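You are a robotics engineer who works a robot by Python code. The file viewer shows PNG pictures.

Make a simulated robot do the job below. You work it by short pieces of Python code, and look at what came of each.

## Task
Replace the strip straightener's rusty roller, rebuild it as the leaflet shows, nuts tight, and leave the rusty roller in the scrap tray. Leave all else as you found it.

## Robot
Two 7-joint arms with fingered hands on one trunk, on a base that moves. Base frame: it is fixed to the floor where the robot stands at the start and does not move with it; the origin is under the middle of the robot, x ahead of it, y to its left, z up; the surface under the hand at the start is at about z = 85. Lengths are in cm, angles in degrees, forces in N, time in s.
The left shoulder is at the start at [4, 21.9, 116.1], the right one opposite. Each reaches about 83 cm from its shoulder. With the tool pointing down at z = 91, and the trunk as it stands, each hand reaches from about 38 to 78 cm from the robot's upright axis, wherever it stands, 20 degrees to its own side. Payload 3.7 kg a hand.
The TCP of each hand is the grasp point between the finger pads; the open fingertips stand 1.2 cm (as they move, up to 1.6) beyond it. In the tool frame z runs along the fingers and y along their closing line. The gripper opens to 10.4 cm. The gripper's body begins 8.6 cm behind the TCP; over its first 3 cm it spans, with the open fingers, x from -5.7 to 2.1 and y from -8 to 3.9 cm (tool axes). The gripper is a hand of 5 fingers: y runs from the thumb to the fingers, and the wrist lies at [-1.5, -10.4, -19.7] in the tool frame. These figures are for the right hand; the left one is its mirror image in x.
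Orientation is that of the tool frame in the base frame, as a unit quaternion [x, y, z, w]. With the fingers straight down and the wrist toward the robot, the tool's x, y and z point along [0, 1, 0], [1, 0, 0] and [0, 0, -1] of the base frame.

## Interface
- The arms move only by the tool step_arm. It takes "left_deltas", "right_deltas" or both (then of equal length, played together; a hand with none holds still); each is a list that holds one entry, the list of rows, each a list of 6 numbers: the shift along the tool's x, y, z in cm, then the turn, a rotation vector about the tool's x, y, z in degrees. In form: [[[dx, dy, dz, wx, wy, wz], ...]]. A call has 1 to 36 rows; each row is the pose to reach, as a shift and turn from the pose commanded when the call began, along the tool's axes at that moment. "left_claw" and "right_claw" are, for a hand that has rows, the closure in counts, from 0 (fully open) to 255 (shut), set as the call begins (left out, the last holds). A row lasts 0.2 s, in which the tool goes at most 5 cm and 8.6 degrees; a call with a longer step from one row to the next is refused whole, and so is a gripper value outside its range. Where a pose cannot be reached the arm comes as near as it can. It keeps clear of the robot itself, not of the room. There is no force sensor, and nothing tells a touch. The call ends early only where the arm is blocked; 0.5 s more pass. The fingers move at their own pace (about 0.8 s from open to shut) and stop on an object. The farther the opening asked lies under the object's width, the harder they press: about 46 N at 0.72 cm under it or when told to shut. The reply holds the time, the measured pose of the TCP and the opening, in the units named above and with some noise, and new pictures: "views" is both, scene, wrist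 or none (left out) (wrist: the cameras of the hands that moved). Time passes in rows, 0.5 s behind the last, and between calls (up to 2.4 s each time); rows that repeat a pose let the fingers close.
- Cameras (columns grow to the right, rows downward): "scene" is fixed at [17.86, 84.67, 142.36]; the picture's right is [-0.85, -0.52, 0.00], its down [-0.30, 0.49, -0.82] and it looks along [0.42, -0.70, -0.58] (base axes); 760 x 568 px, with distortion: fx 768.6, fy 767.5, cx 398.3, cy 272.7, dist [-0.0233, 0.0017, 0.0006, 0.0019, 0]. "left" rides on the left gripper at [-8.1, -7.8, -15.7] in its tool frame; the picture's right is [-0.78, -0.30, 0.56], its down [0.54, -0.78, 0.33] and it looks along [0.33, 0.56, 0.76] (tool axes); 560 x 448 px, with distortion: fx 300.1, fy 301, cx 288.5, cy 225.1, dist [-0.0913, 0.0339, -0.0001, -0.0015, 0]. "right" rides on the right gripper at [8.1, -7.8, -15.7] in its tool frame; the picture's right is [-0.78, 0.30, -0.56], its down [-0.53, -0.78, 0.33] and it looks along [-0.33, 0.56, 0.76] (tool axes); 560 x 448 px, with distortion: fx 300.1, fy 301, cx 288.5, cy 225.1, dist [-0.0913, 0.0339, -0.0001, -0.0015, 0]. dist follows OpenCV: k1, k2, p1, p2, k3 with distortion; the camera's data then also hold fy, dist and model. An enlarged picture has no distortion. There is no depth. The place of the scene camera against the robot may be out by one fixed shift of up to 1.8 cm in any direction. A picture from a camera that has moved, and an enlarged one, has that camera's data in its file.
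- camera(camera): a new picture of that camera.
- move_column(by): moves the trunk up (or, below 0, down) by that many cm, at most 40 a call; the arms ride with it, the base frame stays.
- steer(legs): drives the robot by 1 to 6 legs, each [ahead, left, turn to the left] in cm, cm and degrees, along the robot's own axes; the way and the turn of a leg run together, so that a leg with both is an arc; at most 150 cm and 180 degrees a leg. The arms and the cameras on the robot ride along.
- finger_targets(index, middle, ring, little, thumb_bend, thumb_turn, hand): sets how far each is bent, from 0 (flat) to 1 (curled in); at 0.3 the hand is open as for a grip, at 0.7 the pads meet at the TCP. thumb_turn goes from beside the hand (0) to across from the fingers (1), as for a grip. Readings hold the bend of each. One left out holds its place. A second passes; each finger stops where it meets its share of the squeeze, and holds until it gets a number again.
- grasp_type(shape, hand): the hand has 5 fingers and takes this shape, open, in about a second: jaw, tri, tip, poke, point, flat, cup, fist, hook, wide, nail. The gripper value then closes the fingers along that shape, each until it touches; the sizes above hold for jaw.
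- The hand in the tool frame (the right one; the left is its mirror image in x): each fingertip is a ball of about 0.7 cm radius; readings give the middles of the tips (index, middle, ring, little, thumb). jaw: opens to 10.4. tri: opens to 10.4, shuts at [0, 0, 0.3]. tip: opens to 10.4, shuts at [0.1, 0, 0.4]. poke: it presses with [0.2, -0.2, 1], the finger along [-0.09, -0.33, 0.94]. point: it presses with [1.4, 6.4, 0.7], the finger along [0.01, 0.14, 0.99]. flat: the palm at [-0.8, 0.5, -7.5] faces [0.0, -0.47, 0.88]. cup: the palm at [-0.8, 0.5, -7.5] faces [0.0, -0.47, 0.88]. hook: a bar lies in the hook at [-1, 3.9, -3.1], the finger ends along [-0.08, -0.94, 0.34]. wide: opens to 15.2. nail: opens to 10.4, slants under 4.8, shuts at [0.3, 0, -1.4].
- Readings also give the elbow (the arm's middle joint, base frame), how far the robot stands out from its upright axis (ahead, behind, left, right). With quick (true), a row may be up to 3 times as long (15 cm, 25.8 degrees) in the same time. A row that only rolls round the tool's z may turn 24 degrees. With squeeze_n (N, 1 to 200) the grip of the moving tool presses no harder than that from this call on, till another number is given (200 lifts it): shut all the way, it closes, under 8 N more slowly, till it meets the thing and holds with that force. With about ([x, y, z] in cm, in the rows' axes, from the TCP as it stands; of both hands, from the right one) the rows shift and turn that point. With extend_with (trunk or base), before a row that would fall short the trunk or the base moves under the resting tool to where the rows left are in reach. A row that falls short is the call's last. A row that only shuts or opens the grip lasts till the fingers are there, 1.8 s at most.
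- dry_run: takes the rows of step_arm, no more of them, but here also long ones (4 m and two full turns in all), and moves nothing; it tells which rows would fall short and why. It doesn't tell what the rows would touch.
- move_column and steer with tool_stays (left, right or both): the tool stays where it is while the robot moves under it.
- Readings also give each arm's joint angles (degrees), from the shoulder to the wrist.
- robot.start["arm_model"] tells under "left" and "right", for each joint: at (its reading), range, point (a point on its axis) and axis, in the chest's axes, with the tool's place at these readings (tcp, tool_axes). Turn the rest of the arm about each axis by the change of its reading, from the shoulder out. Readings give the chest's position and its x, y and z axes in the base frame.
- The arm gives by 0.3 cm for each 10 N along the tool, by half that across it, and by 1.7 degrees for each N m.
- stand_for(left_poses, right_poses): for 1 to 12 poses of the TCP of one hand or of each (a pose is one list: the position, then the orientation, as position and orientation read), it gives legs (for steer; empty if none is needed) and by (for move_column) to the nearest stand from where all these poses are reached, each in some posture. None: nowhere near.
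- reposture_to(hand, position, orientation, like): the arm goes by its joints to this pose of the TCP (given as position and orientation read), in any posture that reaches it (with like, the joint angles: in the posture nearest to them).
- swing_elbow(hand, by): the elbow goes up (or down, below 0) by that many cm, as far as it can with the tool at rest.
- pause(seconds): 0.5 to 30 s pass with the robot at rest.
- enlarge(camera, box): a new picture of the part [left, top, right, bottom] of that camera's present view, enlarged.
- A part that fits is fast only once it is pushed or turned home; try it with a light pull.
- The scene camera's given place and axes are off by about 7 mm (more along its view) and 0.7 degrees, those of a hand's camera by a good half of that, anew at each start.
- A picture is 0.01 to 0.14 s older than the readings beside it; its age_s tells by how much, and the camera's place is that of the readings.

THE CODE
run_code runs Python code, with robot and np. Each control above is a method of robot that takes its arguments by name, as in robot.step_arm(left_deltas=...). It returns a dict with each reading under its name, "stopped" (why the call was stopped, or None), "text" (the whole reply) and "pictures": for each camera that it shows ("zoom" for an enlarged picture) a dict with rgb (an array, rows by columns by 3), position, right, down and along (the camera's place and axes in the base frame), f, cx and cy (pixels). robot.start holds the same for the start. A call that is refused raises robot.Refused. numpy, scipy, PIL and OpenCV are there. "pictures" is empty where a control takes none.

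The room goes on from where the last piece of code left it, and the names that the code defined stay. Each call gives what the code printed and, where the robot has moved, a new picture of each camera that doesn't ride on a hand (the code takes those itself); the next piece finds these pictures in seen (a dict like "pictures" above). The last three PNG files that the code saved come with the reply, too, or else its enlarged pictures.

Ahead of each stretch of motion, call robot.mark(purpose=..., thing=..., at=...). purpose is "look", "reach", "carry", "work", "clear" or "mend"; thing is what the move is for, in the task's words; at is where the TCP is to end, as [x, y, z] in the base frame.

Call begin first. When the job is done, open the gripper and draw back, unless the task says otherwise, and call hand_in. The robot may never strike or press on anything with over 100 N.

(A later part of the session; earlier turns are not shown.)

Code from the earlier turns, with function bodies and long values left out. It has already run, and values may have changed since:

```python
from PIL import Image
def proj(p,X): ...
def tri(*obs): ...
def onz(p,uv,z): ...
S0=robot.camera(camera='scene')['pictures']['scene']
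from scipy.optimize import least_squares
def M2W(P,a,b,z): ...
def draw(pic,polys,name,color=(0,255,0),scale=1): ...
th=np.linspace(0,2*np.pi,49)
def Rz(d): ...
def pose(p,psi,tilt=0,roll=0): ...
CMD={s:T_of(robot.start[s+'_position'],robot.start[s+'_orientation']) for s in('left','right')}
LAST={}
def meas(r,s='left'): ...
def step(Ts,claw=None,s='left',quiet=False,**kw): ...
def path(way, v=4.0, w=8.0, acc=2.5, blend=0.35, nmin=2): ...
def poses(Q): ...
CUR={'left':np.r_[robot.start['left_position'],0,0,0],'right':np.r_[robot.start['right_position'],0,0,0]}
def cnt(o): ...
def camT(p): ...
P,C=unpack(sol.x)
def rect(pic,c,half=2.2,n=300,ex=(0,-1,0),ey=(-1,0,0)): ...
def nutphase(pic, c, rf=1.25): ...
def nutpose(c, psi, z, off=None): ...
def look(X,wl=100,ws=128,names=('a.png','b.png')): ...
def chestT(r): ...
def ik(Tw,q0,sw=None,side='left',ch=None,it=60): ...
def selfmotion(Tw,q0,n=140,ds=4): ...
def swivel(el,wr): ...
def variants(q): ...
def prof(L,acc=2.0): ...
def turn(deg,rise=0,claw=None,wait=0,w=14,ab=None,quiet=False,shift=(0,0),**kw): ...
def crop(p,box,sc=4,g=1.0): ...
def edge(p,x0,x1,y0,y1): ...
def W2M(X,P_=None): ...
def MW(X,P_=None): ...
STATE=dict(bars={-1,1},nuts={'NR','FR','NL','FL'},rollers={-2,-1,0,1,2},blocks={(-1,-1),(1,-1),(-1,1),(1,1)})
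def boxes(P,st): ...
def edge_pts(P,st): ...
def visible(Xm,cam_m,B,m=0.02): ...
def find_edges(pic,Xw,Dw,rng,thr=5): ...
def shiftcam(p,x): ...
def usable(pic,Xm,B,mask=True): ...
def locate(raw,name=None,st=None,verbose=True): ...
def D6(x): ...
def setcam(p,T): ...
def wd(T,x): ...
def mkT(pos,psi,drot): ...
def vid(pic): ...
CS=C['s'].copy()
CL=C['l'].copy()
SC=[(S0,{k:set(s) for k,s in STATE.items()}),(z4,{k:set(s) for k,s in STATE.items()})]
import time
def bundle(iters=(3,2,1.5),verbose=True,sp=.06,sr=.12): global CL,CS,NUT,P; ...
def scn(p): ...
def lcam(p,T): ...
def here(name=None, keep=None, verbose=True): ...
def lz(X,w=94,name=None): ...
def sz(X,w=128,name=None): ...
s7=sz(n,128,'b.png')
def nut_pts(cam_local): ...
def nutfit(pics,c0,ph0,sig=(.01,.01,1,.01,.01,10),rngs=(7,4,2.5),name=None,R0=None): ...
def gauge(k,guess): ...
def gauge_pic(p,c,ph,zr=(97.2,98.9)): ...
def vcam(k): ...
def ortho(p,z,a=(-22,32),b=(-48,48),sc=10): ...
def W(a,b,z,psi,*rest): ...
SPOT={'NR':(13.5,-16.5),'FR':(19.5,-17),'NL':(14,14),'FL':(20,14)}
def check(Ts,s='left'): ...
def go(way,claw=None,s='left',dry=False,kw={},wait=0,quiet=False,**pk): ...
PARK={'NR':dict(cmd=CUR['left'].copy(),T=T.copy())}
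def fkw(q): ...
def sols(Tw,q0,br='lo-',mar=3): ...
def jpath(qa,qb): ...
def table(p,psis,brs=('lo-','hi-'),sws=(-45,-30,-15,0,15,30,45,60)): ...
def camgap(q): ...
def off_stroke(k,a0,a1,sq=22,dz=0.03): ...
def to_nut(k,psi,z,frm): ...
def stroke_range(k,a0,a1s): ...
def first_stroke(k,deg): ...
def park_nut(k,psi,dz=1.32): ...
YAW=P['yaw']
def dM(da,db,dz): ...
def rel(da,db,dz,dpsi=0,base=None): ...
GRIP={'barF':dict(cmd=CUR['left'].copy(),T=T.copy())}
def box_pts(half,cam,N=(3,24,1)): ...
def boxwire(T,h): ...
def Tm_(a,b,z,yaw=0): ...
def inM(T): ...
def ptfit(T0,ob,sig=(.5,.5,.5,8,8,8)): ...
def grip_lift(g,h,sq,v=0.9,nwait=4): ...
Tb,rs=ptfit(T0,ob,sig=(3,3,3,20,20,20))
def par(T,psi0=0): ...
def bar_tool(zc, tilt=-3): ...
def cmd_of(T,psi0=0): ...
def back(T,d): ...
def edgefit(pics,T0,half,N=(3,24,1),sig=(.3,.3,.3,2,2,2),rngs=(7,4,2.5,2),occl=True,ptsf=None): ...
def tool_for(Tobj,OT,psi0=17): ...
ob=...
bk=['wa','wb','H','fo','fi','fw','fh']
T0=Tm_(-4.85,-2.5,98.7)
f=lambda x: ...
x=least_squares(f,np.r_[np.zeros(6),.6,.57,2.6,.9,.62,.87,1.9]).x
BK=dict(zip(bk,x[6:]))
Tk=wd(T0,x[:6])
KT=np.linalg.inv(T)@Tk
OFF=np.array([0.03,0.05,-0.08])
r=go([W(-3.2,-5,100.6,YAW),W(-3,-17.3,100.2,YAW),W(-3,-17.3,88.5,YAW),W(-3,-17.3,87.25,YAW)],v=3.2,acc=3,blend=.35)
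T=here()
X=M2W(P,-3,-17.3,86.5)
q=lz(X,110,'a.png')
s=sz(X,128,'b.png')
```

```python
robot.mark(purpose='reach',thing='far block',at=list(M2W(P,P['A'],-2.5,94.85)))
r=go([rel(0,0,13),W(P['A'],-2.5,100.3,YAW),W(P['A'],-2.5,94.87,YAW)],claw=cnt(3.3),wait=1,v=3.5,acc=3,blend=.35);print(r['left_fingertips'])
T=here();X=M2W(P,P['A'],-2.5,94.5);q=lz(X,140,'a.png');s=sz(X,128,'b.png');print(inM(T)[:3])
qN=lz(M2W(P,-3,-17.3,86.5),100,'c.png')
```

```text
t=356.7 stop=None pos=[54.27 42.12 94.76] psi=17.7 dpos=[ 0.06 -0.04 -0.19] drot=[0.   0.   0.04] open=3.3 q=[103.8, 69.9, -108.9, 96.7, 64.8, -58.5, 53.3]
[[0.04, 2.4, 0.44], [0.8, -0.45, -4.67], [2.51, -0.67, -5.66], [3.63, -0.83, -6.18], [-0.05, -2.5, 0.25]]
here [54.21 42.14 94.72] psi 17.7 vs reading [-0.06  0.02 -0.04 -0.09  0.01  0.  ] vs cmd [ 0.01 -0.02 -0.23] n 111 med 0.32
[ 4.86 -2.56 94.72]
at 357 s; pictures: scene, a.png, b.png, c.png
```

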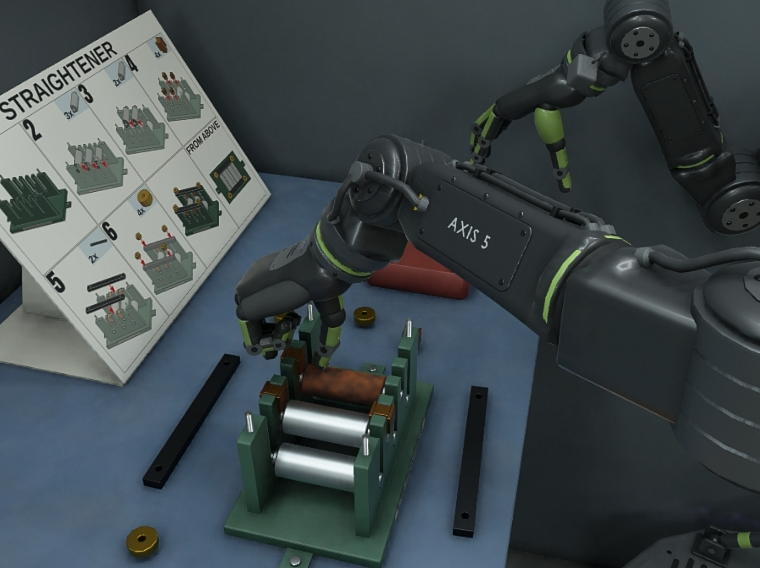

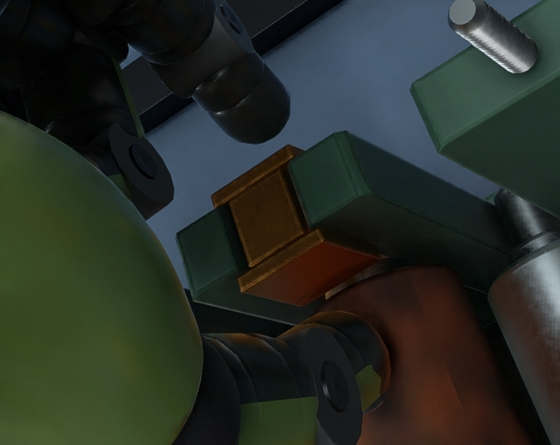

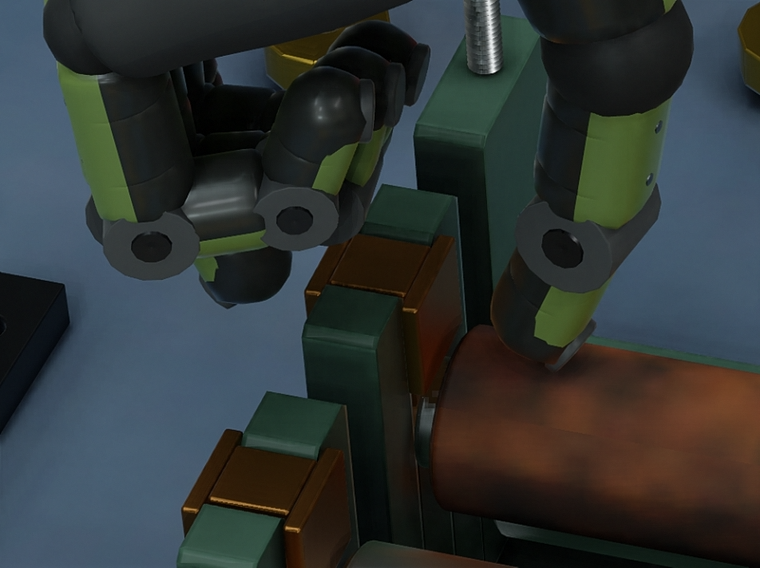

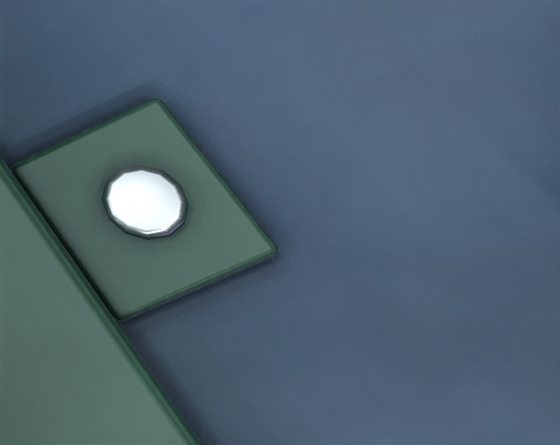

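```python
a,b=SPOT['blkF']
robot.mark(purpose='carry',thing='far block',at=list(M2W(P,a,b,87.25)))
r=step([CMD['left']],claw=255,squeeze_n=15);print(r['left_fingertips']);assert 1.1<r['left_opening']<1.8
T=here();GRIP['blkF']=dict(cmd=CUR['left'].copy(),T=T.copy());dz=T[2,3]-(95.05-2.48)
def chain(*segs):
    return np.vstack(segs)
def run(Q,claw=None,**kw):
    ok,t=check(poses(Q));assert ok,t
    for i in range(0,len(Q),36):
        r=step(poses(Q[i:i+36]),claw if i==0 else None,**kw);CUR['left']=Q[i:i+36][-1].copy()
        if r['stopped'] or 'out of reach' in r['text']: raise RuntimeError('stopped')
    return r
zt=P['zt']+dz;print(zt)
Q=path([CUR['left'],rel(0,0,3.6),rel(0,0,6),W(a,b,99.5,YAW),W(a,b,zt+1.2,YAW),W(a,b,zt,YAW)],v=2.8,acc=4,blend=.45)
print(W2M(Q[:,:3]).round(1).tolist())
r=run(Q);STATE['blocks'].discard((1,-1));print(r['left_fingertips'])
T=here();X=M2W(P,a,b,86.5);q=lz(X,110,'a.png');s=sz(X,100,'b.png');PARK['blkF']=dict(cmd=CUR['left'].copy(),T=T.copy())
```

```text
t=358.4 stop=None pos=[54.32 42.15 94.74] psi=17.7 dpos=[ 0.11 -0.01 -0.21] drot=[0.   0.   0.04] open=1.35 q=[103.8, 69.9, -108.9, 96.7, 64.7, -58.5, 53.3]
[[0.07, 1.29, 0.37], [0.72, -0.39, -5.32], [2.56, -0.76, -6.16], [3.55, -0.82, -6.66], [0.02, -1.53, 0.26]]
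here [54.27 42.2  94.71] psi 17.7 vs reading [-0.05  0.05 -0.03 -0.09  0.    0.02] vs cmd [ 0.06  0.04 -0.24] n 107 med 0.33
87.18635295186058
[[4.9, -2.5, 95.3], [4.9, -2.5, 96.3], [4.9, -2.5, 98.0], [4.9, -2.6, 100.3], [6.7, -4.3, 100.8], [8.6, -6.1, 100.6], [10.6, -8.0, 100.4], [12.5, -9.8, 100.2], [14.4, -11.7, 100.0], [16.3, -13.5, 99.5], [17.8, -15.0, 97.9], [18.4, -15.5, 95.3], [18.5, -15.5, 92.7], [18.5, -15.5, 90.3], [18.5, -15.5, 88.6], [18.5, -15.5, 87.6], [18.5, -15.5, 87.3]]
t=362.2 stop=None pos=[71.14 33.86 87.16] psi=17.7 dpos=[ 0.04 -0.03 -0.11] drot=[-0.09  0.07  0.04] open=0.0 q=[87.1, 30.9, -104.7, 44.7, 74.9, -46.7, 43.0]
[[-0.24, 0.34, 0.42], [0.89, -0.29, -5.81], [2.5, -0.46, -6.49], [3.7, -0.7, -6.93], [0.19, -0.58, 0.37]]
here [71.14 33.86 87.16] psi 17.7 vs reading [0. 0. 0. 0. 0. 0.] vs cmd [ 0.04 -0.03 -0.11] n 0 med 0.00
at 362 s; pictures: scene, a.png, b.png
```

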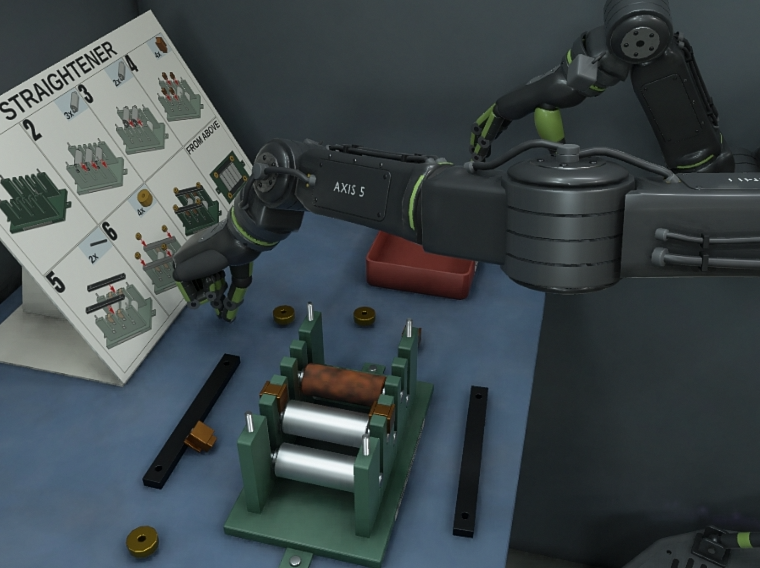

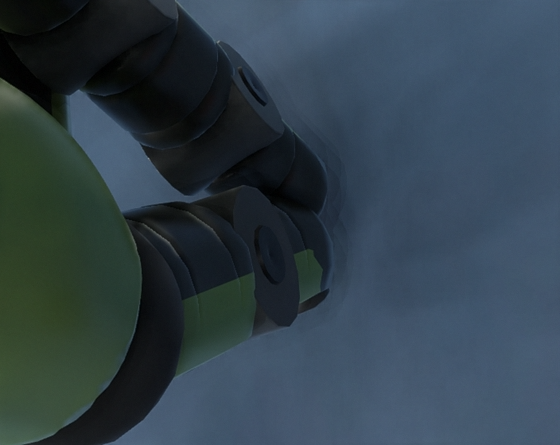

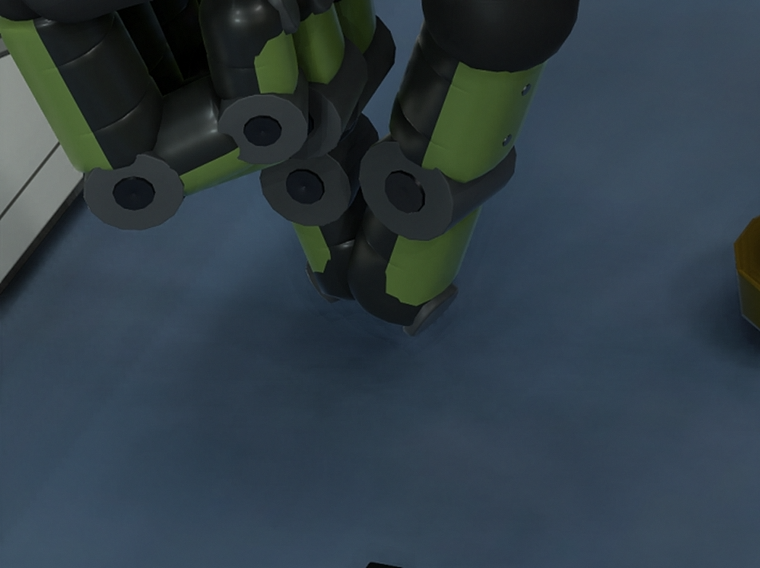

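```python
Xk=onz(scn(S0),(201,437),86);print(W2M(Xk))
sk=sz(Xk,70,'a.png');s=sz(Xk,330,'b.png');sn=sz(M2W(P,-3,-17.3,86.5),70,'c.png')
```

```text
[[13.33  1.9  86.  ]]
at 365 s; pictures: a.png, b.png, c.png
```

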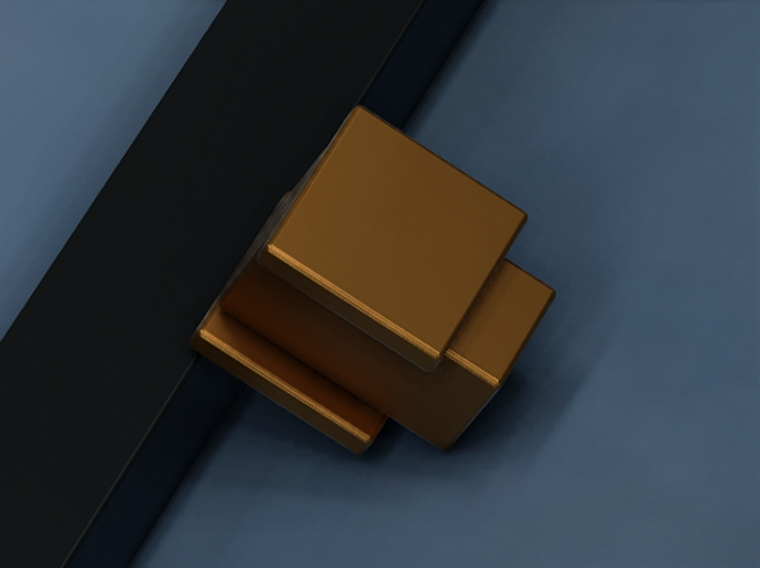

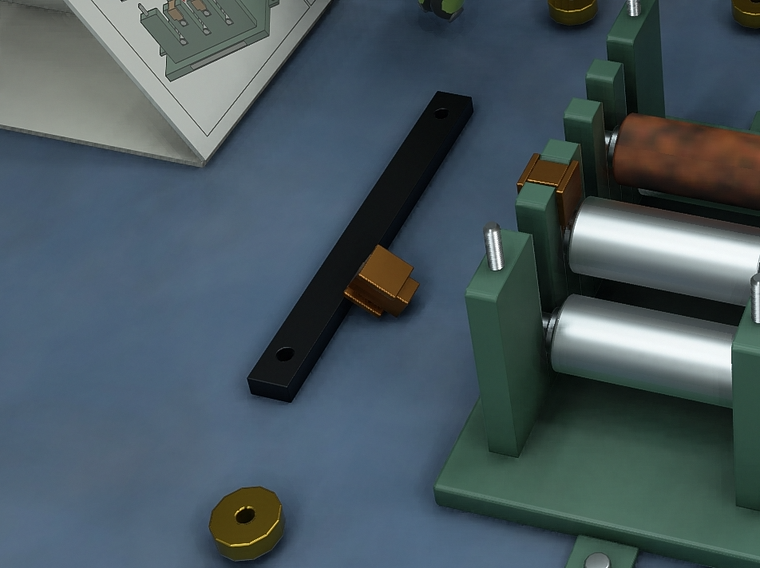

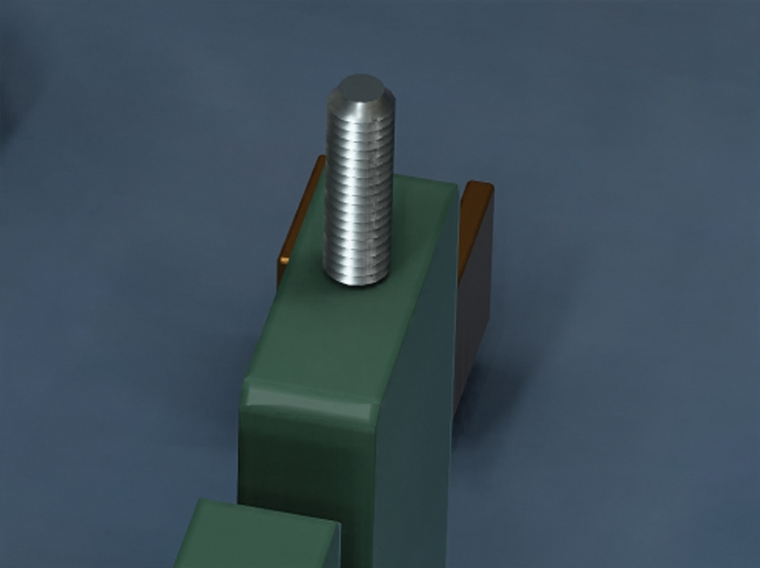

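```python
def toolpic(p,T): return setcam(p,np.linalg.inv(T)@camT(p))
def mk(pos,psi,tilt=0,roll=0): return pose(pos,psi,tilt,roll)
pa=toolpic(s7,mk([46.37,34.49,97.33],74.0))
pc=toolpic(sz(M2W(P,-P['A'],-2.5,97.7),100),mk([44.98,39.15,98.44],17.6))
pd=toolpic(sz(Tb[:3,3],160),mk([51.73,32.03,89.75],37.67,-12.19,26.29))
pe_=toolpic(sz(M2W(P,P['A'],0,97),250),mk([53.37,44.58,99.14],17.9))
pf=toolpic(sz(M2W(P,-P['A'],0,96),190),mk([44.16,41.75,95.82],17.7,-3))
pg=toolpic(sz(Tb[:3,3],220),mk([52.13,30.41,92.78],37.26,-13.42,25.73))
print('little PIP disc',tri((pa,(592,218)),(pc,(208,167)),(pd,(397,109)),(pe_,(268,209))))
print('little DIP disc',tri((pc,(383,75)),(pd,(481,90)),(pe_,(339,176))))
print('ring PIP disc',tri((pa,(481,250)),(pd,(337,133))))
print('thumb IP disc closed',tri((pc,(562,168)),(pd,(499,209)),(pe_,(436,205))))
print('open 3.7: thumb IP',tri((pf,(528,287)),(pg,(529,132))),'middle DIP',tri((pf,(184,272)),(pg,(274,131))),'middle PIP',tri((pf,(133,173)),(pg,(256,33))),'little PIP',tri((pf,(261,286)),(pg,(399,41))))
# pose of the fallen block
T0=Tm_(14.3,1.6,85.95,0);T0[:3,:3]=T0[:3,:3]@np.array([[0,0,1],[0,-1,0],[1,0,0.]])
B_=BK;ob=[(sk,(359,106),(B_['fo'],B_['fw'],0)),(sk,(528,214),(B_['fo'],B_['fw'],-B_['fh'])),(sk,(440,358),(B_['fo'],-B_['fw'],-B_['fh'])),(sk,(267,247),(B_['fo'],-B_['fw'],0)),
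(sk,(556,291),(B_['wa'],B_['wb'],-2.48)),(sk,(500,386),(B_['wa'],-B_['wb'],-2.48)),(sk,(447,451),(-B_['wa'],-B_['wb'],-2.48)),(sk,(200,330),(-B_['fi'],-B_['fw'],0)),(sk,(371,439),(-B_['fi'],-B_['fw'],-B_['fh'])),(sk,(361,455),(-B_['fo'],-B_['fw'],-B_['fh']))]
def fitflat(T0,ob):
    f=lambda x:np.r_[np.concatenate([proj(p,(wd(T0,x)@np.r_[X,1])[:3])[0]-uv for p,uv,X in ob]),x[2]/.01,x[3:5]/2]
    x=least_squares(f,np.zeros(6)).x;return wd(T0,x),f(x)
Tkf,rs=fitflat(T0,ob);print(W2M(Tkf[:3,3]),(Rz(-YAW)@Tkf[:3,:3]).round(2),rs.round(1))
def blkwire(T):
    B_=BK;L=[]
    for c,hh in(((0,0,-1.24),(B_['wa'],B_['wb'],1.24)),*[((s_*(B_['fo']+B_['fi'])/2,0,-B_['fh']/2),((B_['fo']-B_['fi'])/2,B_['fw'],B_['fh']/2)) for s_ in(-1,1)]):
        L+=boxwire(T@D6([*c,0,0,0]),hh)
    return L
draw(sk,blkwire(Tkf),'a.png');
```

```text
little PIP disc (array([ 4.93,  0.79, -4.55]), [0.11267789751881666, 0.1071685843661873, 0.19644444336014477, 0.07886290532792925])
little DIP disc (array([ 3.63, -0.79, -4.98]), [0.16149503242481097, 0.05834044431029773, 0.1333046529183664])
ring PIP disc (array([ 3.8 ,  1.87, -3.74]), [0.1911742844745254, 0.1911742844745272])
thumb IP disc closed (array([ 0.65, -2.13, -1.83]), [0.07881267154914467, 0.061904886690648725, 0.03441576630361035])
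open 3.7: thumb IP (array([ 0.6 , -3.36, -1.7 ]), [0.059600778677574975, 0.059600778677575315]) middle DIP (array([ 1.02,  4.07, -0.42]), [0.00015654005902742378, 0.00015654005902572817]) middle PIP (array([ 1.33,  5.15, -3.24]), [0.00319670789933983, 0.003196707899340414]) little PIP (array([ 4.85,  1.38, -4.31]), [0.0011635502007133537, 0.0011635502007139617])
[[14.61  1.46 85.95]] [[-0.54 -0.01  0.84]
 [ 0.01 -1.   -0.01]
 [ 0.84  0.    0.54]] [ -4.9   3.3  -4.6   4.2  -0.8  -3.1  -0.4  -2.5   1.5   5.4   2.4   1.6   3.3  -0.4   1.7  -1.7   1.4  -2.    0.5  -4.5   0.4   4.8 -15.6]
at 367 s; pictures: a.png
```

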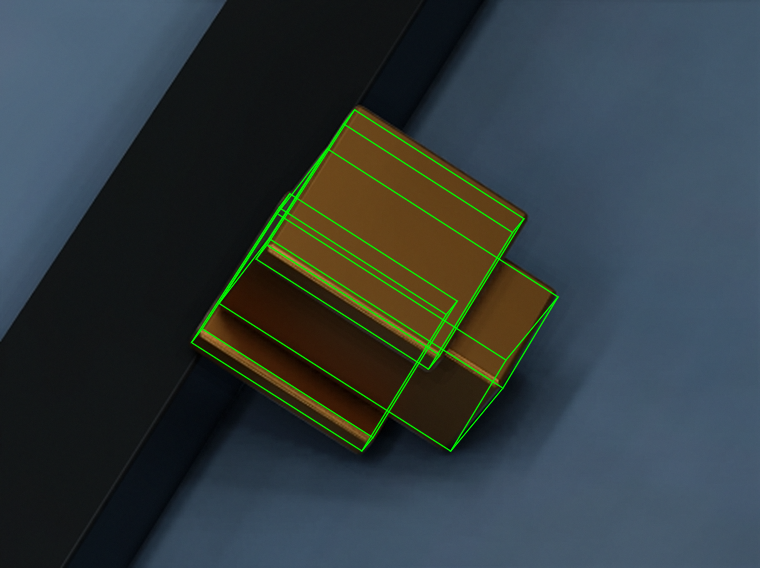

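```python
PSR=YAW-90;RT=np.linalg.inv(pose([0,0,0],-90,3));RT[:3,3]=[0,0,0.2]   # roller frame (machine axes) in the tool
Tr=Tm_(0,-2.5,P['zu']);gR=tool_for(Tr,RT,PSR);print(gR)
robot.mark(purpose='reach',thing='rusty roller',at=list(M2W(P,0,-2.5,92.15)))
r=go([rel(0,0,13.5,-15),rel(0,0,7.3,base=gR)],claw=0,v=4,acc=3,blend=.45)
r=robot.grasp_type(shape='tri',hand='left');LAST['r']=r
r=go([rel(0,0,3.0,base=gR)],claw=cnt(3.55),v=1.2,acc=2);print(r['left_fingertips'],camgap(r['left_joint angles']))
T=here('c.png',keep='10');X=M2W(P,0,-2.5,93);q=lz(X,200,'a.png');s=sz(X,160,'b.png');print(inM(T@RT))
```

```text
[np.float64(49.535620290908305), np.float64(40.66980866675653), np.float64(92.23544212543194), np.float64(-72.38351578268855), np.float64(3.000000103280383), np.float64(-3.6077701550753886e-17)]
t=370.9 stop=None pos=[49.42 40.49 99.59] psi=-72.3 dpos=[-0.12 -0.18  0.05] drot=[-0.25  0.19  0.11] open=10.02 q=[89.7, 65.9, -81.3, 70.5, 118.5, -84.5, -67.1]
t=373.5 stop=None pos=[49.51 40.69 95.15] psi=-72.6 dpos=[-0.03  0.02 -0.09] drot=[-0.08 -0.12 -0.24] open=3.52 q=[83.9, 66.2, -81.4, 70.9, 118.5, -79.6, -70.5]
[[-0.8, 2.4, 0.43], [0.93, 2.36, 0.38], [2.5, -0.66, -5.64], [3.6, -0.78, -6.24], [-0.03, -2.39, 0.27]] 6.983915327186211
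here [49.65 40.62 95.1 ] psi -72.5 vs reading [ 0.14 -0.07 -0.05 -0.03  0.09  0.09] vs cmd [ 0.11 -0.05 -0.14] n 145 med 0.47
[ 0.05 -2.62 94.9  -0.11  0.   -0.15]
at 373 s; pictures: scene, c.png, a.png, b.png
```

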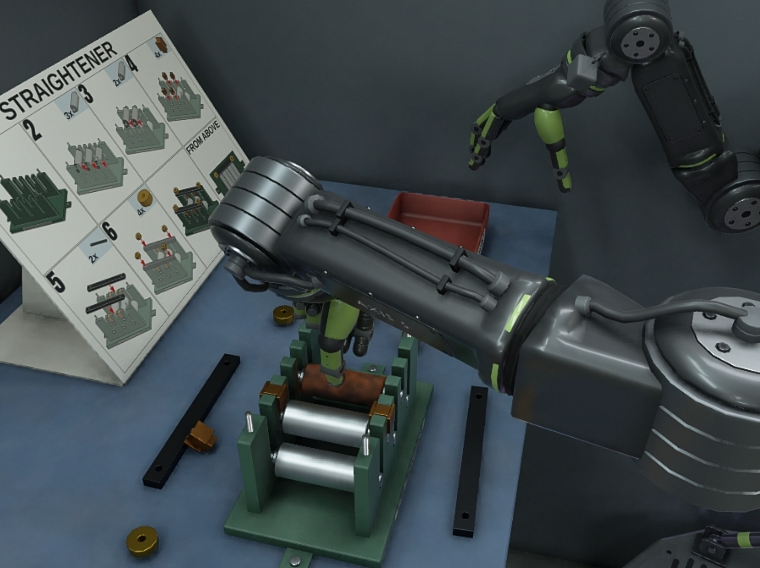

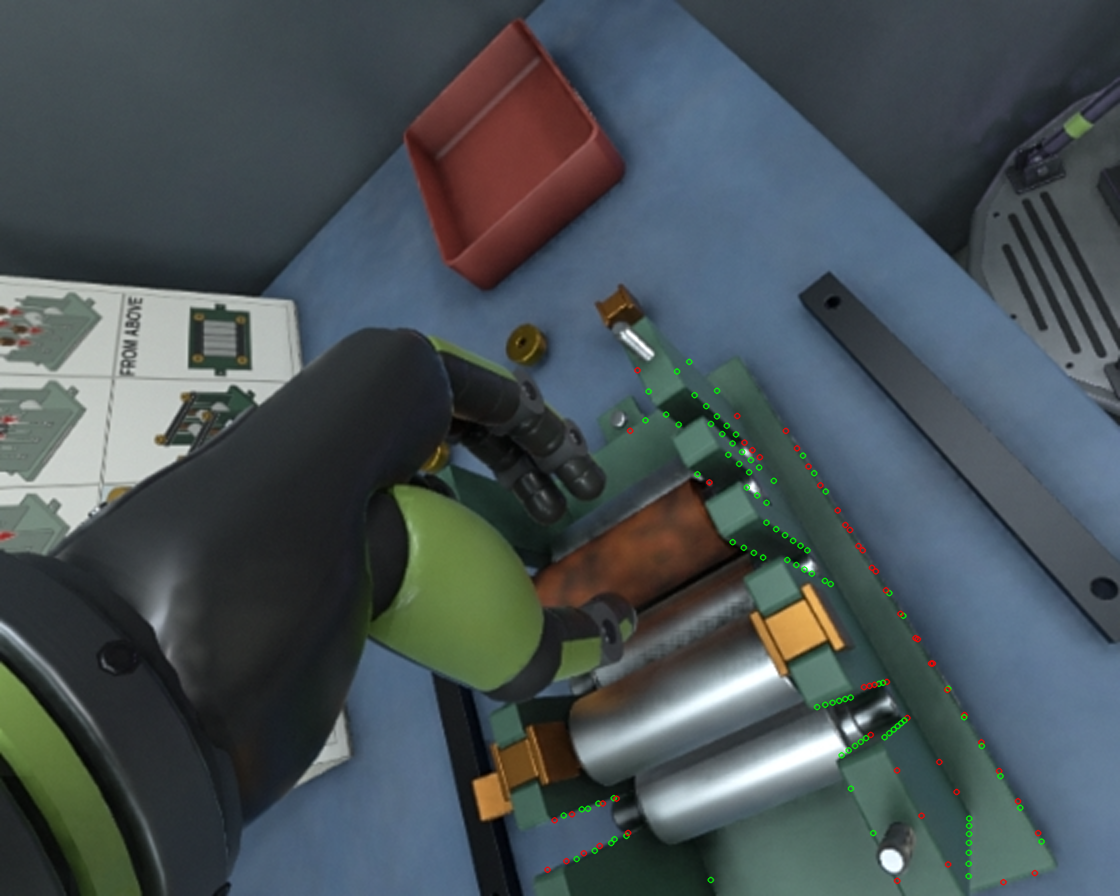

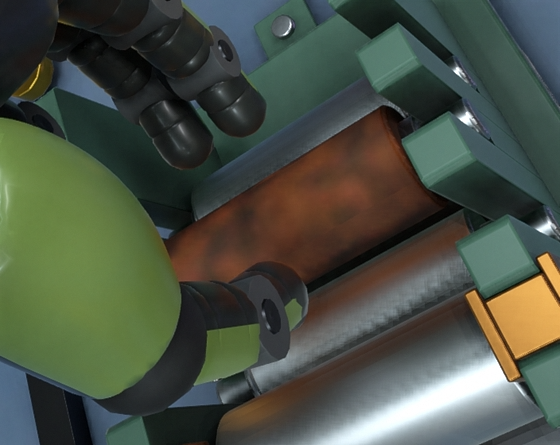

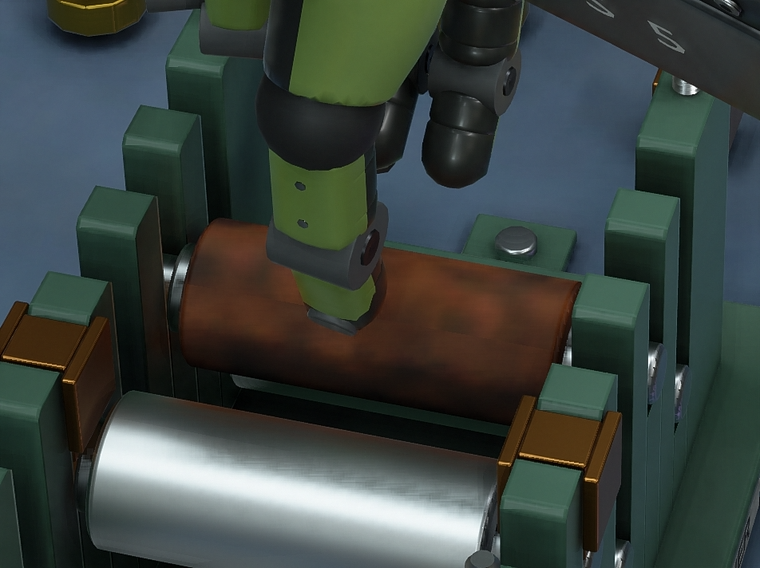

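```python
sfull=sz(M2W(P,0,0,91),300);SC.append((sfull,{k:set(v) for k,v in STATE.items()}))
old=(dict(P),CS.copy(),CL.copy())
t0=time.time();bundle((2.5,1.5,1.5));print(time.time()-t0);YAW=P['yaw']
T=here('c.png');print(inM(T@RT))
```

```text
0 edges med 0.25 119
1 edges med 0.44 133
4 edges med 0.25 107
5 edges med 0.3 102
6 edges med 0.17 188
7 edges med 0.28 127
8 edges med 0.21 91
9 edges med 0.25 119
10 edges med 0.4 147
s edges med 0.36 255
s edges med 0.39 166
0 ba,-bb,zb [-5.27 -0.56]
0 -A,-B,zn [-3.02  1.  ]
0 -ba,-bb,zb [-4.9 -3. ]
1 tip [ 1.15 -2.27]
1 tip [1.97 1.26]
s tip [-0.09  0.82]
s tip [ 1.99 -2.51]
s tip [ 2.67 -0.85]
s tip [2.94 0.41]
{'cx': 48.78, 'cy': 43.13, 'yaw': 17.63, 'zn': 97.42, 'A': 4.9, 'B': 7.5, 'bw': 0.88, 'bl': 8.96, 'zbt': 96.02, 'zbb': 95.08, 'pt': 0.59, 'pl': 8.98, 'zb': 86.17, 'p': 2.49, 'zu': 91.96, 'zl': 89.11, 'pin': 5.56, 'fw': 0.87, 'fo': 0.91, 'zf': 93.16, 'ba': 6.96, 'bb': 10.89, 'zt': 85.05, 'sw': 0.63, 'zp': 95.08, 'rr': 1.5, 'rl': 3.7} [ 0.17 -0.32  1.63  0.24  0.43 -0.6 ] [ 0.01  0.23 -0.51 -0.17  0.09 -0.04] {'0': array([-0.01,  0.05,  0.05,  0.19, -0.  ,  0.07]), '1': array([-0.03,  0.09,  0.02,  0.07,  0.11, -0.07]), '2': array([ 0.1 ,  0.  ,  0.  ,  0.01, -0.01,  0.03]), '4': array([-0.04, -0.05,  0.03,  0.01,  0.  , -0.05]), '5': array([-0.05, -0.04,  0.04, -0.04,  0.06, -0.03]), '6': array([ 0.01, -0.01, -0.05,  0.04, -0.09, -0.08]), '7': array([-0.04, -0.02, -0.05, -0.08, -0.01,  0.12]), '8': array([-0.  , -0.02, -0.04, -0.06, -0.09,  0.04]), '9': array([-0.01,  0.03,  0.02, -0.02,  0.03, -0.03]), '10': array([ 0.08, -0.03, -0.03, -0.01,  0.07,  0.04])} {'NR': array([46.39, 34.5 , 97.42]), 'FR': array([55.72, 37.46, 97.42]), 'NL': array([41.84, 48.8 , 97.42]), 'FL': array([51.18, 51.77, 97.42])}
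29.578433990478516
here [49.6  40.66 95.11] psi -72.6 vs reading [ 0.09 -0.03 -0.04 -0.    0.06  0.04] vs cmd [ 0.06 -0.01 -0.13] n 148 med 0.38
[ 0.03 -2.59 94.91 -0.1  -0.03 -0.21]
at 373 s; pictures: c.png
```

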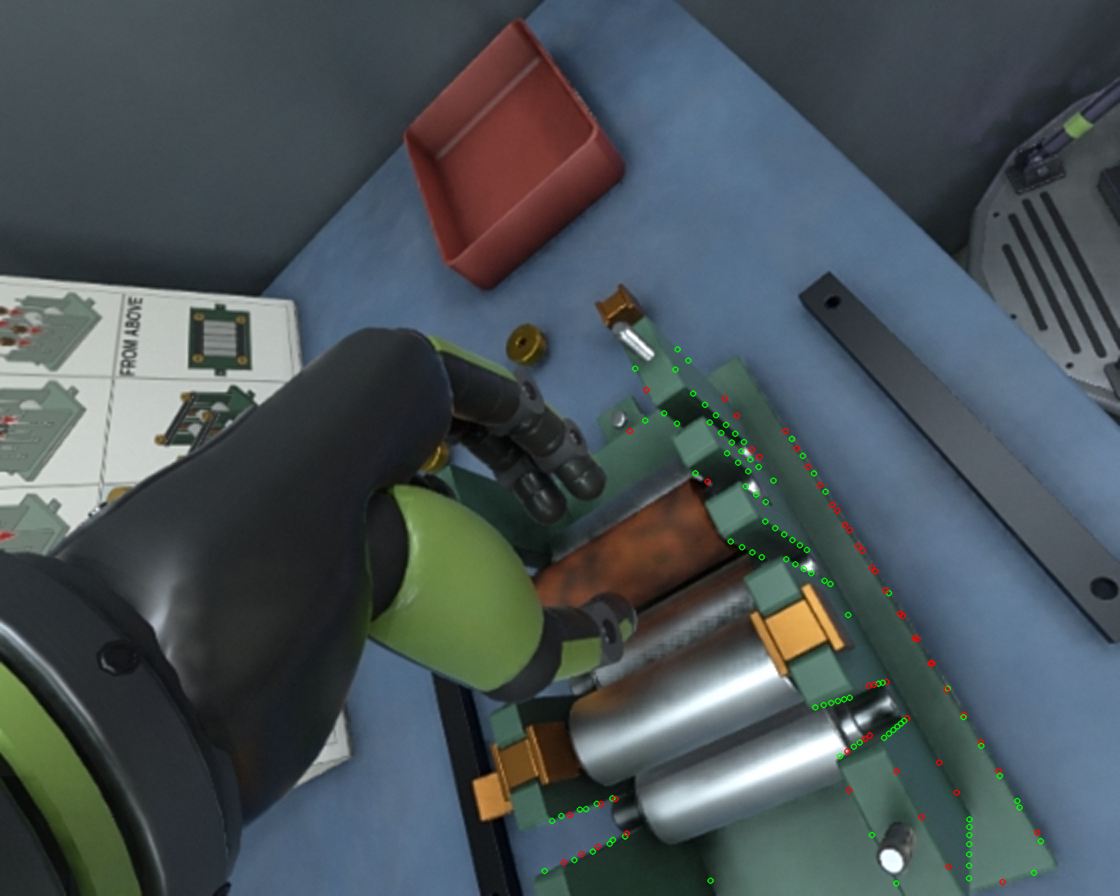

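```python
r=go([rel(-0.02,0.07,-2.93,0.15)],v=1.0,acc=2)
robot.mark(purpose='carry',thing='rusty roller',at=list(M2W(P,-1,-32,87.5)))
r=step([CMD['left']],claw=cnt(2.0),squeeze_n=25);print(r['left_fingertips'],r['left_bend'])
T=here();X=M2W(P,0,-2.5,92.5);q=lz(X,200,'a.png');s=sz(X,160,'b.png');print(inM(T@RT));GRIP['rol']=dict(cmd=CUR['left'].copy(),T=T.copy());qgR=q
```

```text
t=374.8 stop=None pos=[49.57 40.82 92.23] psi=-72.0 dpos=[ 0.07  0.09 -0.08] drot=[-0.09 -0.02  0.2 ] open=3.6 q=[80.3, 66.0, -81.5, 70.4, 118.6, -76.4, -72.3]
t=376.1 stop=None pos=[49.58 40.8  92.25] psi=-72.0 dpos=[ 0.08  0.07 -0.06] drot=[-0.09 -0.02  0.2 ] open=2.34 q=[80.3, 66.0, -81.4, 70.5, 118.6, -76.4, -72.3]
[[-0.89, 1.95, 0.39], [0.93, 1.92, 0.24], [2.45, -0.67, -6.06], [3.58, -0.7, -6.67], [-0.06, -1.97, 0.13]] [0.61, 0.61, 0.99, 1.0, 0.6, 1.0]
here [49.64 40.73 92.22] psi -72.0 vs reading [ 0.06 -0.07 -0.03 -0.    0.05 -0.01] vs cmd [ 0.14 -0.   -0.09] n 146 med 0.37
[ 0.09 -2.54 92.02 -0.08  0.05  0.33]
at 376 s; pictures: scene, a.png, b.png
```

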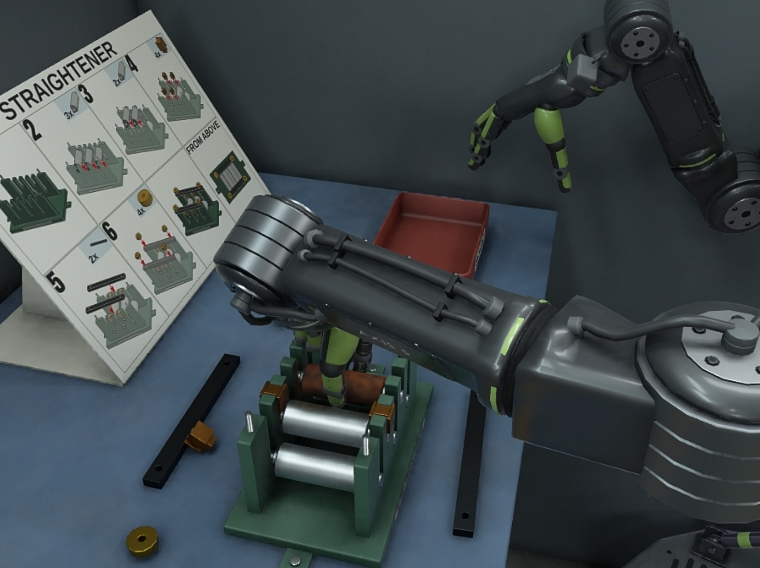

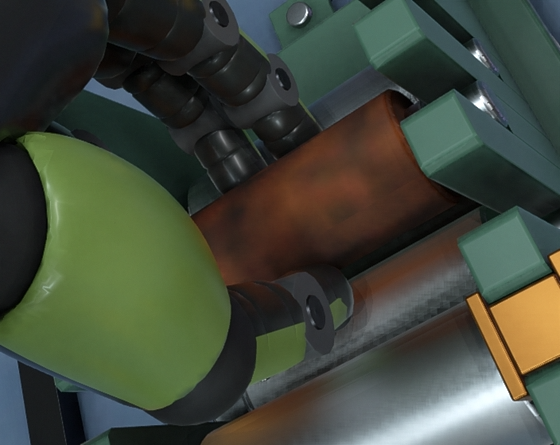

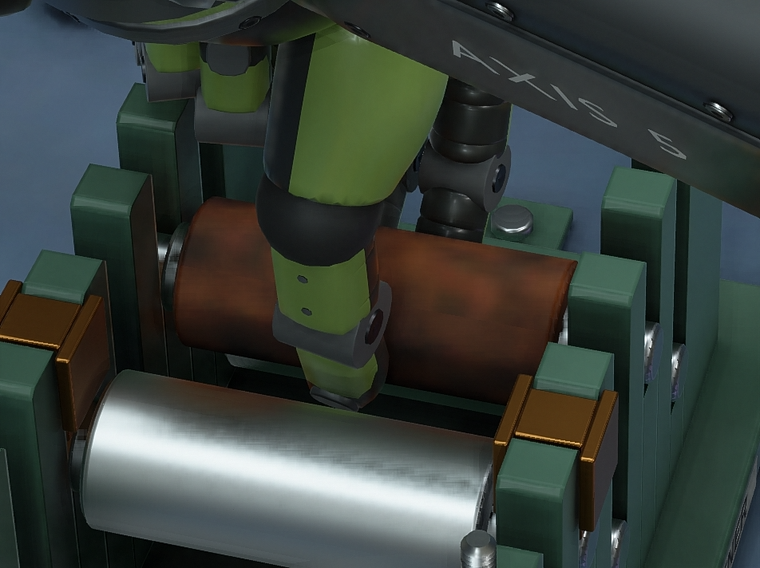

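```python
r=go([rel(0,0,4.3)],v=0.7,acc=2);print(r['left_fingertips'])
STATE['rollers'].discard(-1)
T=here();X=M2W(P,0,-2.5,96.2);q=lz(X,240);s=sz(X,190);print(inM(T@RT))
def rolwire(T):
    L=[]
    for a_,r_ in((3.7,1.5),(-3.7,1.5),(5.56,.5),(-5.56,.5)):
        L.append(np.c_[a_+0*th,r_*np.cos(th),r_*np.sin(th)]@T[:3,:3].T+T[:3,3])
    return L
draw(q,rolwire(T@RT),'a.png');draw(s,rolwire(T@RT),'b.png');
```

```text
t=378.2 stop=None pos=[49.47 40.68 96.6 ] psi=-72.0 dpos=[-0.03 -0.05 -0.01] drot=[-0.11  0.09  0.2 ] open=2.29 q=[88.8, 66.4, -84.8, 71.1, 119.7, -80.7, -69.1]
[[-0.88, 1.93, 0.37], [0.9, 1.9, 0.43], [2.5, -0.43, -6.5], [3.72, -0.48, -7.04], [0.03, -1.97, 0.29]]
here [49.6  40.71 96.59] psi -72.1 vs reading [ 0.13  0.03 -0.01  0.02  0.04 -0.02] vs cmd [ 0.1  -0.02 -0.01] n 154 med 0.40
[ 0.05 -2.54 96.39 -0.04  0.15  0.31]
at 378 s; pictures: scene, a.png, b.png
```

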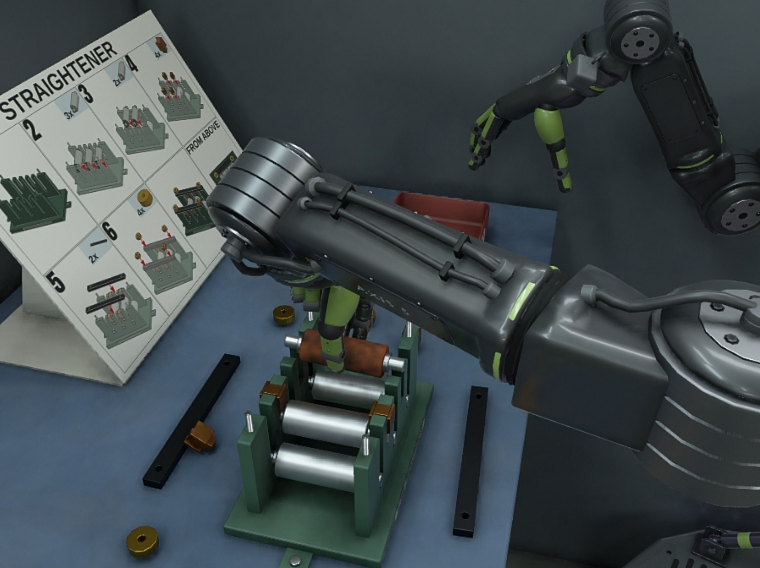

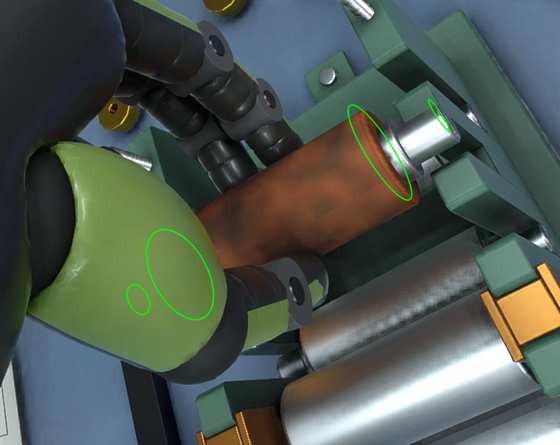

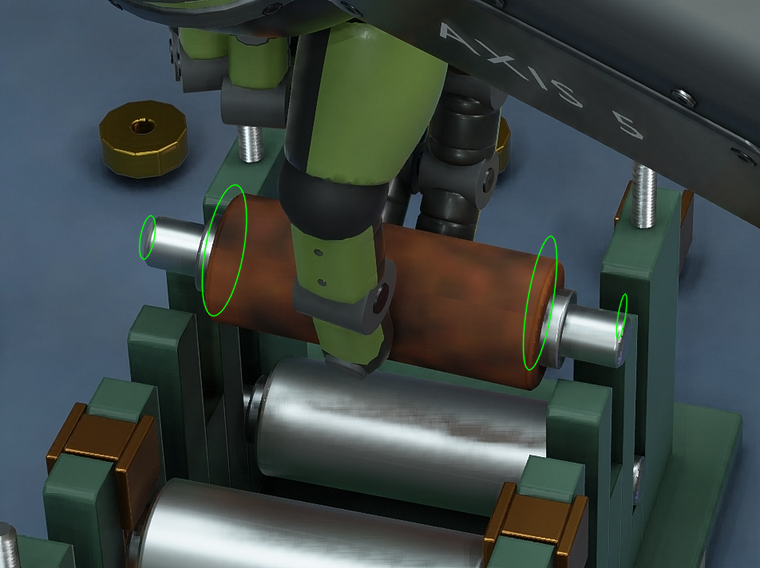

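```python
S0c=scn(S0)
for nm,o in [('farL',[(S0c,(368.5,258)),(vcam('0'),(409.5,100)),(vcam('6'),(313.5,82))]),('nearL',[(S0c,(470,273)),(vcam('0'),(476,135)),(vcam('6'),(394,57))]),('farR',[(S0c,(402,192)),(vcam('0'),(481,17)),(vcam('6'),(318,14))])]:
    X_,e=tri(*o);print(nm,W2M(X_),e)
Image.fromarray(np.hstack([ortho(S0c,88.7,a=(-12,10),b=(-50,-24),sc=20),ortho(vcam('0'),88.7,a=(-12,10),b=(-50,-24),sc=20)])).save('a.png')
```

```text
farL [[  4.85 -27.84  88.87]] [0.10102890533319828, 0.035472084540622804, 0.13149245969853102]
nearL [[ -8.07 -26.86  89.04]] [0.5391591751519137, 0.09177809730387548, 0.614822901157753]
farR [[  4.77 -44.69  89.12]] [0.15781077344380437, 0.06262896147151037, 0.21646492141274856]
at 378 s; pictures: a.png
```

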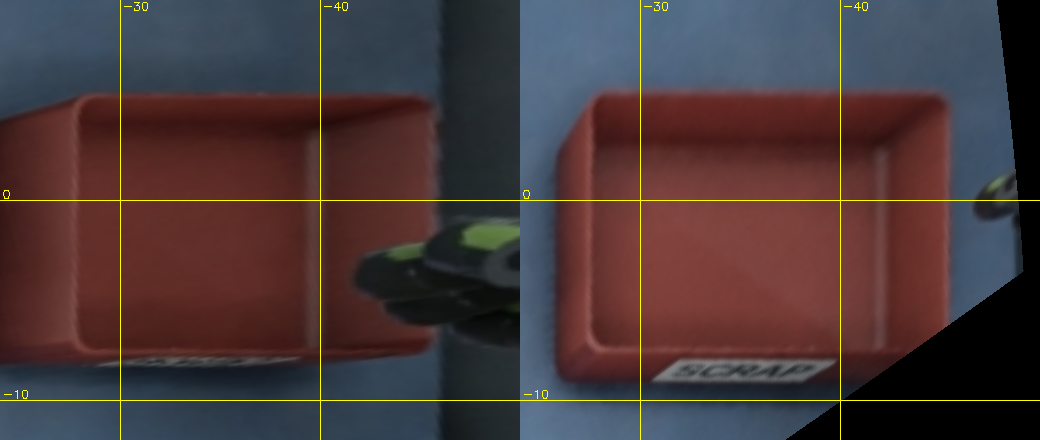

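```python
def caps(*pts,r,n=5):
    pts=np.array(pts,float);rr=np.broadcast_to(r,len(pts));out=[]
    for i in range(len(pts)-1):
        for t in np.linspace(0,1,n): out.append([*(pts[i]*(1-t)+pts[i+1]*t),rr[i]*(1-t)+rr[i+1]*t])
    return out
def hand_model(op,shape):
    y=op/2+.65;S=[]
    xs={'tip':[0],'tri':[-.9,.87],'jaw':[-.6,1.1,2.8,4.3]}[shape]
    k=np.clip((op-3.7)/6.7,0,1)
    for x in xs: S+=caps((x,y,.4),(x,y+1.5-.7*k,-.6-1.1*k),(x,5.15+(y-2.5)*.35,-3.3-1.5*k),(x-.3,3,-8.3),r=[.75,.8,.9,1.2])
    if shape!='jaw':
        for x,z in ([(1.0,-3.3)] if shape=='tip' else [])+[(3.0,-3.75),(4.2,-4.4)]:
            S+=caps((x-.4,-.6,z-2.3),(x-.4,-.6,z-.6),(x,1.5,z),(x+.3,2.6,-8),r=[.7,.75,.8,1.1])
    S+=caps((0,-y,.3),(0,-y-.8*(1-k),-1.75),(0,-3.6-.3*y,-5.2),(0,-4,-9),r=[.75,.85,1.25,2.1])
    for x in(-.6,1.7,4.0): S+=caps((x,2,-9),(x,-2.5,-11.5),r=1.9)
    S+=caps((1.5,-4.8,-12.3),(1.5,-8,-16.5),r=3.9,n=3)+[[1.5,-10.4,-19.7,5.3],[-8.1,-8.3,-16.6,2.3]]+caps((-7.5,-8,-16.5),(-1,-7,-15),r=.8)
    return np.array(S)
def placed(S,T,mirror=False):
    X=S[:,:3]*([-1,1,1] if mirror else 1);return np.c_[X@T[:3,:3].T+T[:3,3],S[:,3]]
RH=placed(hand_model(10.4,'jaw'),meas(LAST['r'],'right'),True)
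RH=np.vstack([RH,caps(RH[-7,:3],LAST['r']['right_elbow'],r=5,n=8)])
def dsph(A,B): return (np.linalg.norm(A[:,None,:3]-B[None,:,:3],axis=2)-A[:,None,3]-B[None,:,3]).min()
def dbox(A,b):
    M=W2M(A[:,:3]);lo=np.array(b[0::2]);hi=np.array(b[1::2]);return (np.linalg.norm(np.maximum(np.maximum(lo-M,M-hi),0),axis=1)-A[:,3]).min()
TRAY=[(-7.8,5.2,-27.9,-27.5,85,89),(-7.8,5.2,-45.2,-44.8,85,89),(-7.8,-7.4,-45.2,-27.5,85,89),(4.8,5.2,-45.2,-27.5,85,89)]
HS=hand_model(3.6,'tri');RS=np.array(caps((-3,0,.55),(3,0,.55),r=1.55,n=7)+caps((-5.2,0,.55),(5.2,0,.55),r=.6,n=12))
for psi,a_,b_ in[(-72.4,-1.3,-32.6),(-55,-1.1,-32.4),(-48,-.9,-32.3),(-40,-.7,-32.3),(-30,-.5,-32.4)]:
    out=[]
    for z in(87.4,90,92.5):
        Tq=pose(M2W(P,a_,b_,z),psi,3);A=placed(HS,Tq);out.append((round(dsph(A,RH),1),round(min(dbox(A,b) for b in TRAY),1),round(min(dbox(placed(RS,Tq),b) for b in TRAY),1)))
    print(psi,[tuple(map(float,o)) for o in out],end=' ');go([rel(0,0,3.5),W(-.5,-14,100,-60,3),W(a_,b_+3,93,psi,3),W(a_,b_,92,psi,3),W(a_,b_,87.4,psi,3)],dry=True)
```

```text
-72.4 [(2.8, 0.7, 0.3), (2.1, 1.6, 0.4), (1.7, 3.3, 2.5)] 13 every row is in reach
-55 [(3.7, 0.7, 0.3), (3.1, 1.6, 0.4), (2.9, 3.2, 2.5)] 13 every row is in reach
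-48 [(4.2, 0.7, 0.4), (3.6, 1.6, 0.5), (3.3, 3.2, 2.5)] 13 every row is in reach
-40 [(3.1, 0.9, 0.5), (2.3, 1.7, 0.6), (2.0, 3.3, 2.5)] 13 every row is in reach
-30 [(1.6, 0.6, 0.4), (0.4, 1.6, 0.5), (0.1, 3.5, 2.3)] 13 every row is in reach
at 378 s; pictures: scene
```

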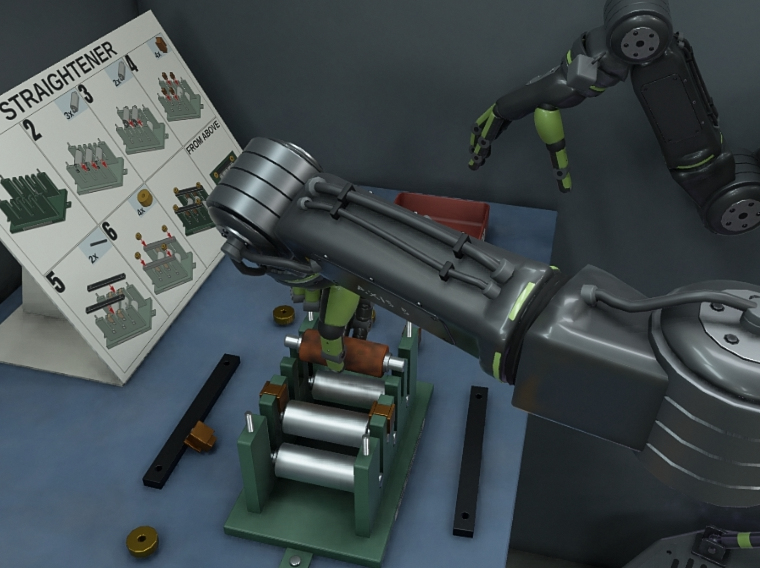

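```python
way=[rel(0,0,3.7),W(-.3,-13,100.3,-62,3),W(-1.15,-32.7,93.2,-48,3),W(-1.15,-32.7,91.2,-48,3)]
Q=path([CUR['left']]+way,v=3,acc=3.5,blend=.45)
MACH=[(-5.6,-4.3,-9,9,85,95.1),(4.3,5.6,-9,9,85,95.1),(-5.2,-4.6,-7.8,-7.2,95,97),(4.6,5.2,-7.8,-7.2,95,97),(-5.2,-4.6,7.2,7.8,95,97),(4.6,5.2,7.2,7.8,95,97),(-7,7,-11,11,85,86.2)]
for qq in Q:
    Tq=pose(qq[:3]+OFF,*qq[3:]);A=placed(HS,Tq);R_=placed(RS,Tq);print(round(dsph(A,RH),1),round(min(dbox(R_,b) for b in TRAY+MACH),1),end=' | ')
r=run(Q);print(r['left_fingertips'])
T=here();X=M2W(P,-1.15,-32.7,89);q=lz(X,300,'a.png');s=sz(X,190,'b.png');print(inM(T))
```

```text
24.8 0.3 | 24.4 1.3 | 23.3 3.0 | 21.2 1.7 | 19.3 1.8 | 17.6 3.1 | 15.3 5.0 | 12.2 6.9 | 9.3 9.0 | 6.6 6.6 | 4.2 4.8 | 2.6 3.7 | 2.2 3.1 | 2.9 2.9 | 3.0 1.8 | 3.0 1.5 | t=381.9 stop=None pos=[57.59 11.58 91.09] psi=-48.2 dpos=[ 0.03  0.01 -0.19] drot=[ 0.03  0.09 -0.16] open=2.31 q=[87.7, 36.6, -94.2, 82.9, 90.0, -50.3, -2.3]
[[-0.88, 1.93, 0.37], [0.9, 1.9, 0.43], [2.5, -0.43, -6.5], [3.72, -0.48, -7.04], [-0.07, -2.05, 0.19]]
here [57.59 11.58 91.09] psi -48.2 vs reading [0. 0. 0. 0. 0. 0.] vs cmd [ 0.03  0.01 -0.19] n 0 med 0.00
[  -1.16  -32.74   91.09 -173.06  -37.11    1.07]
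at 382 s; pictures: scene, a.png, b.png
```

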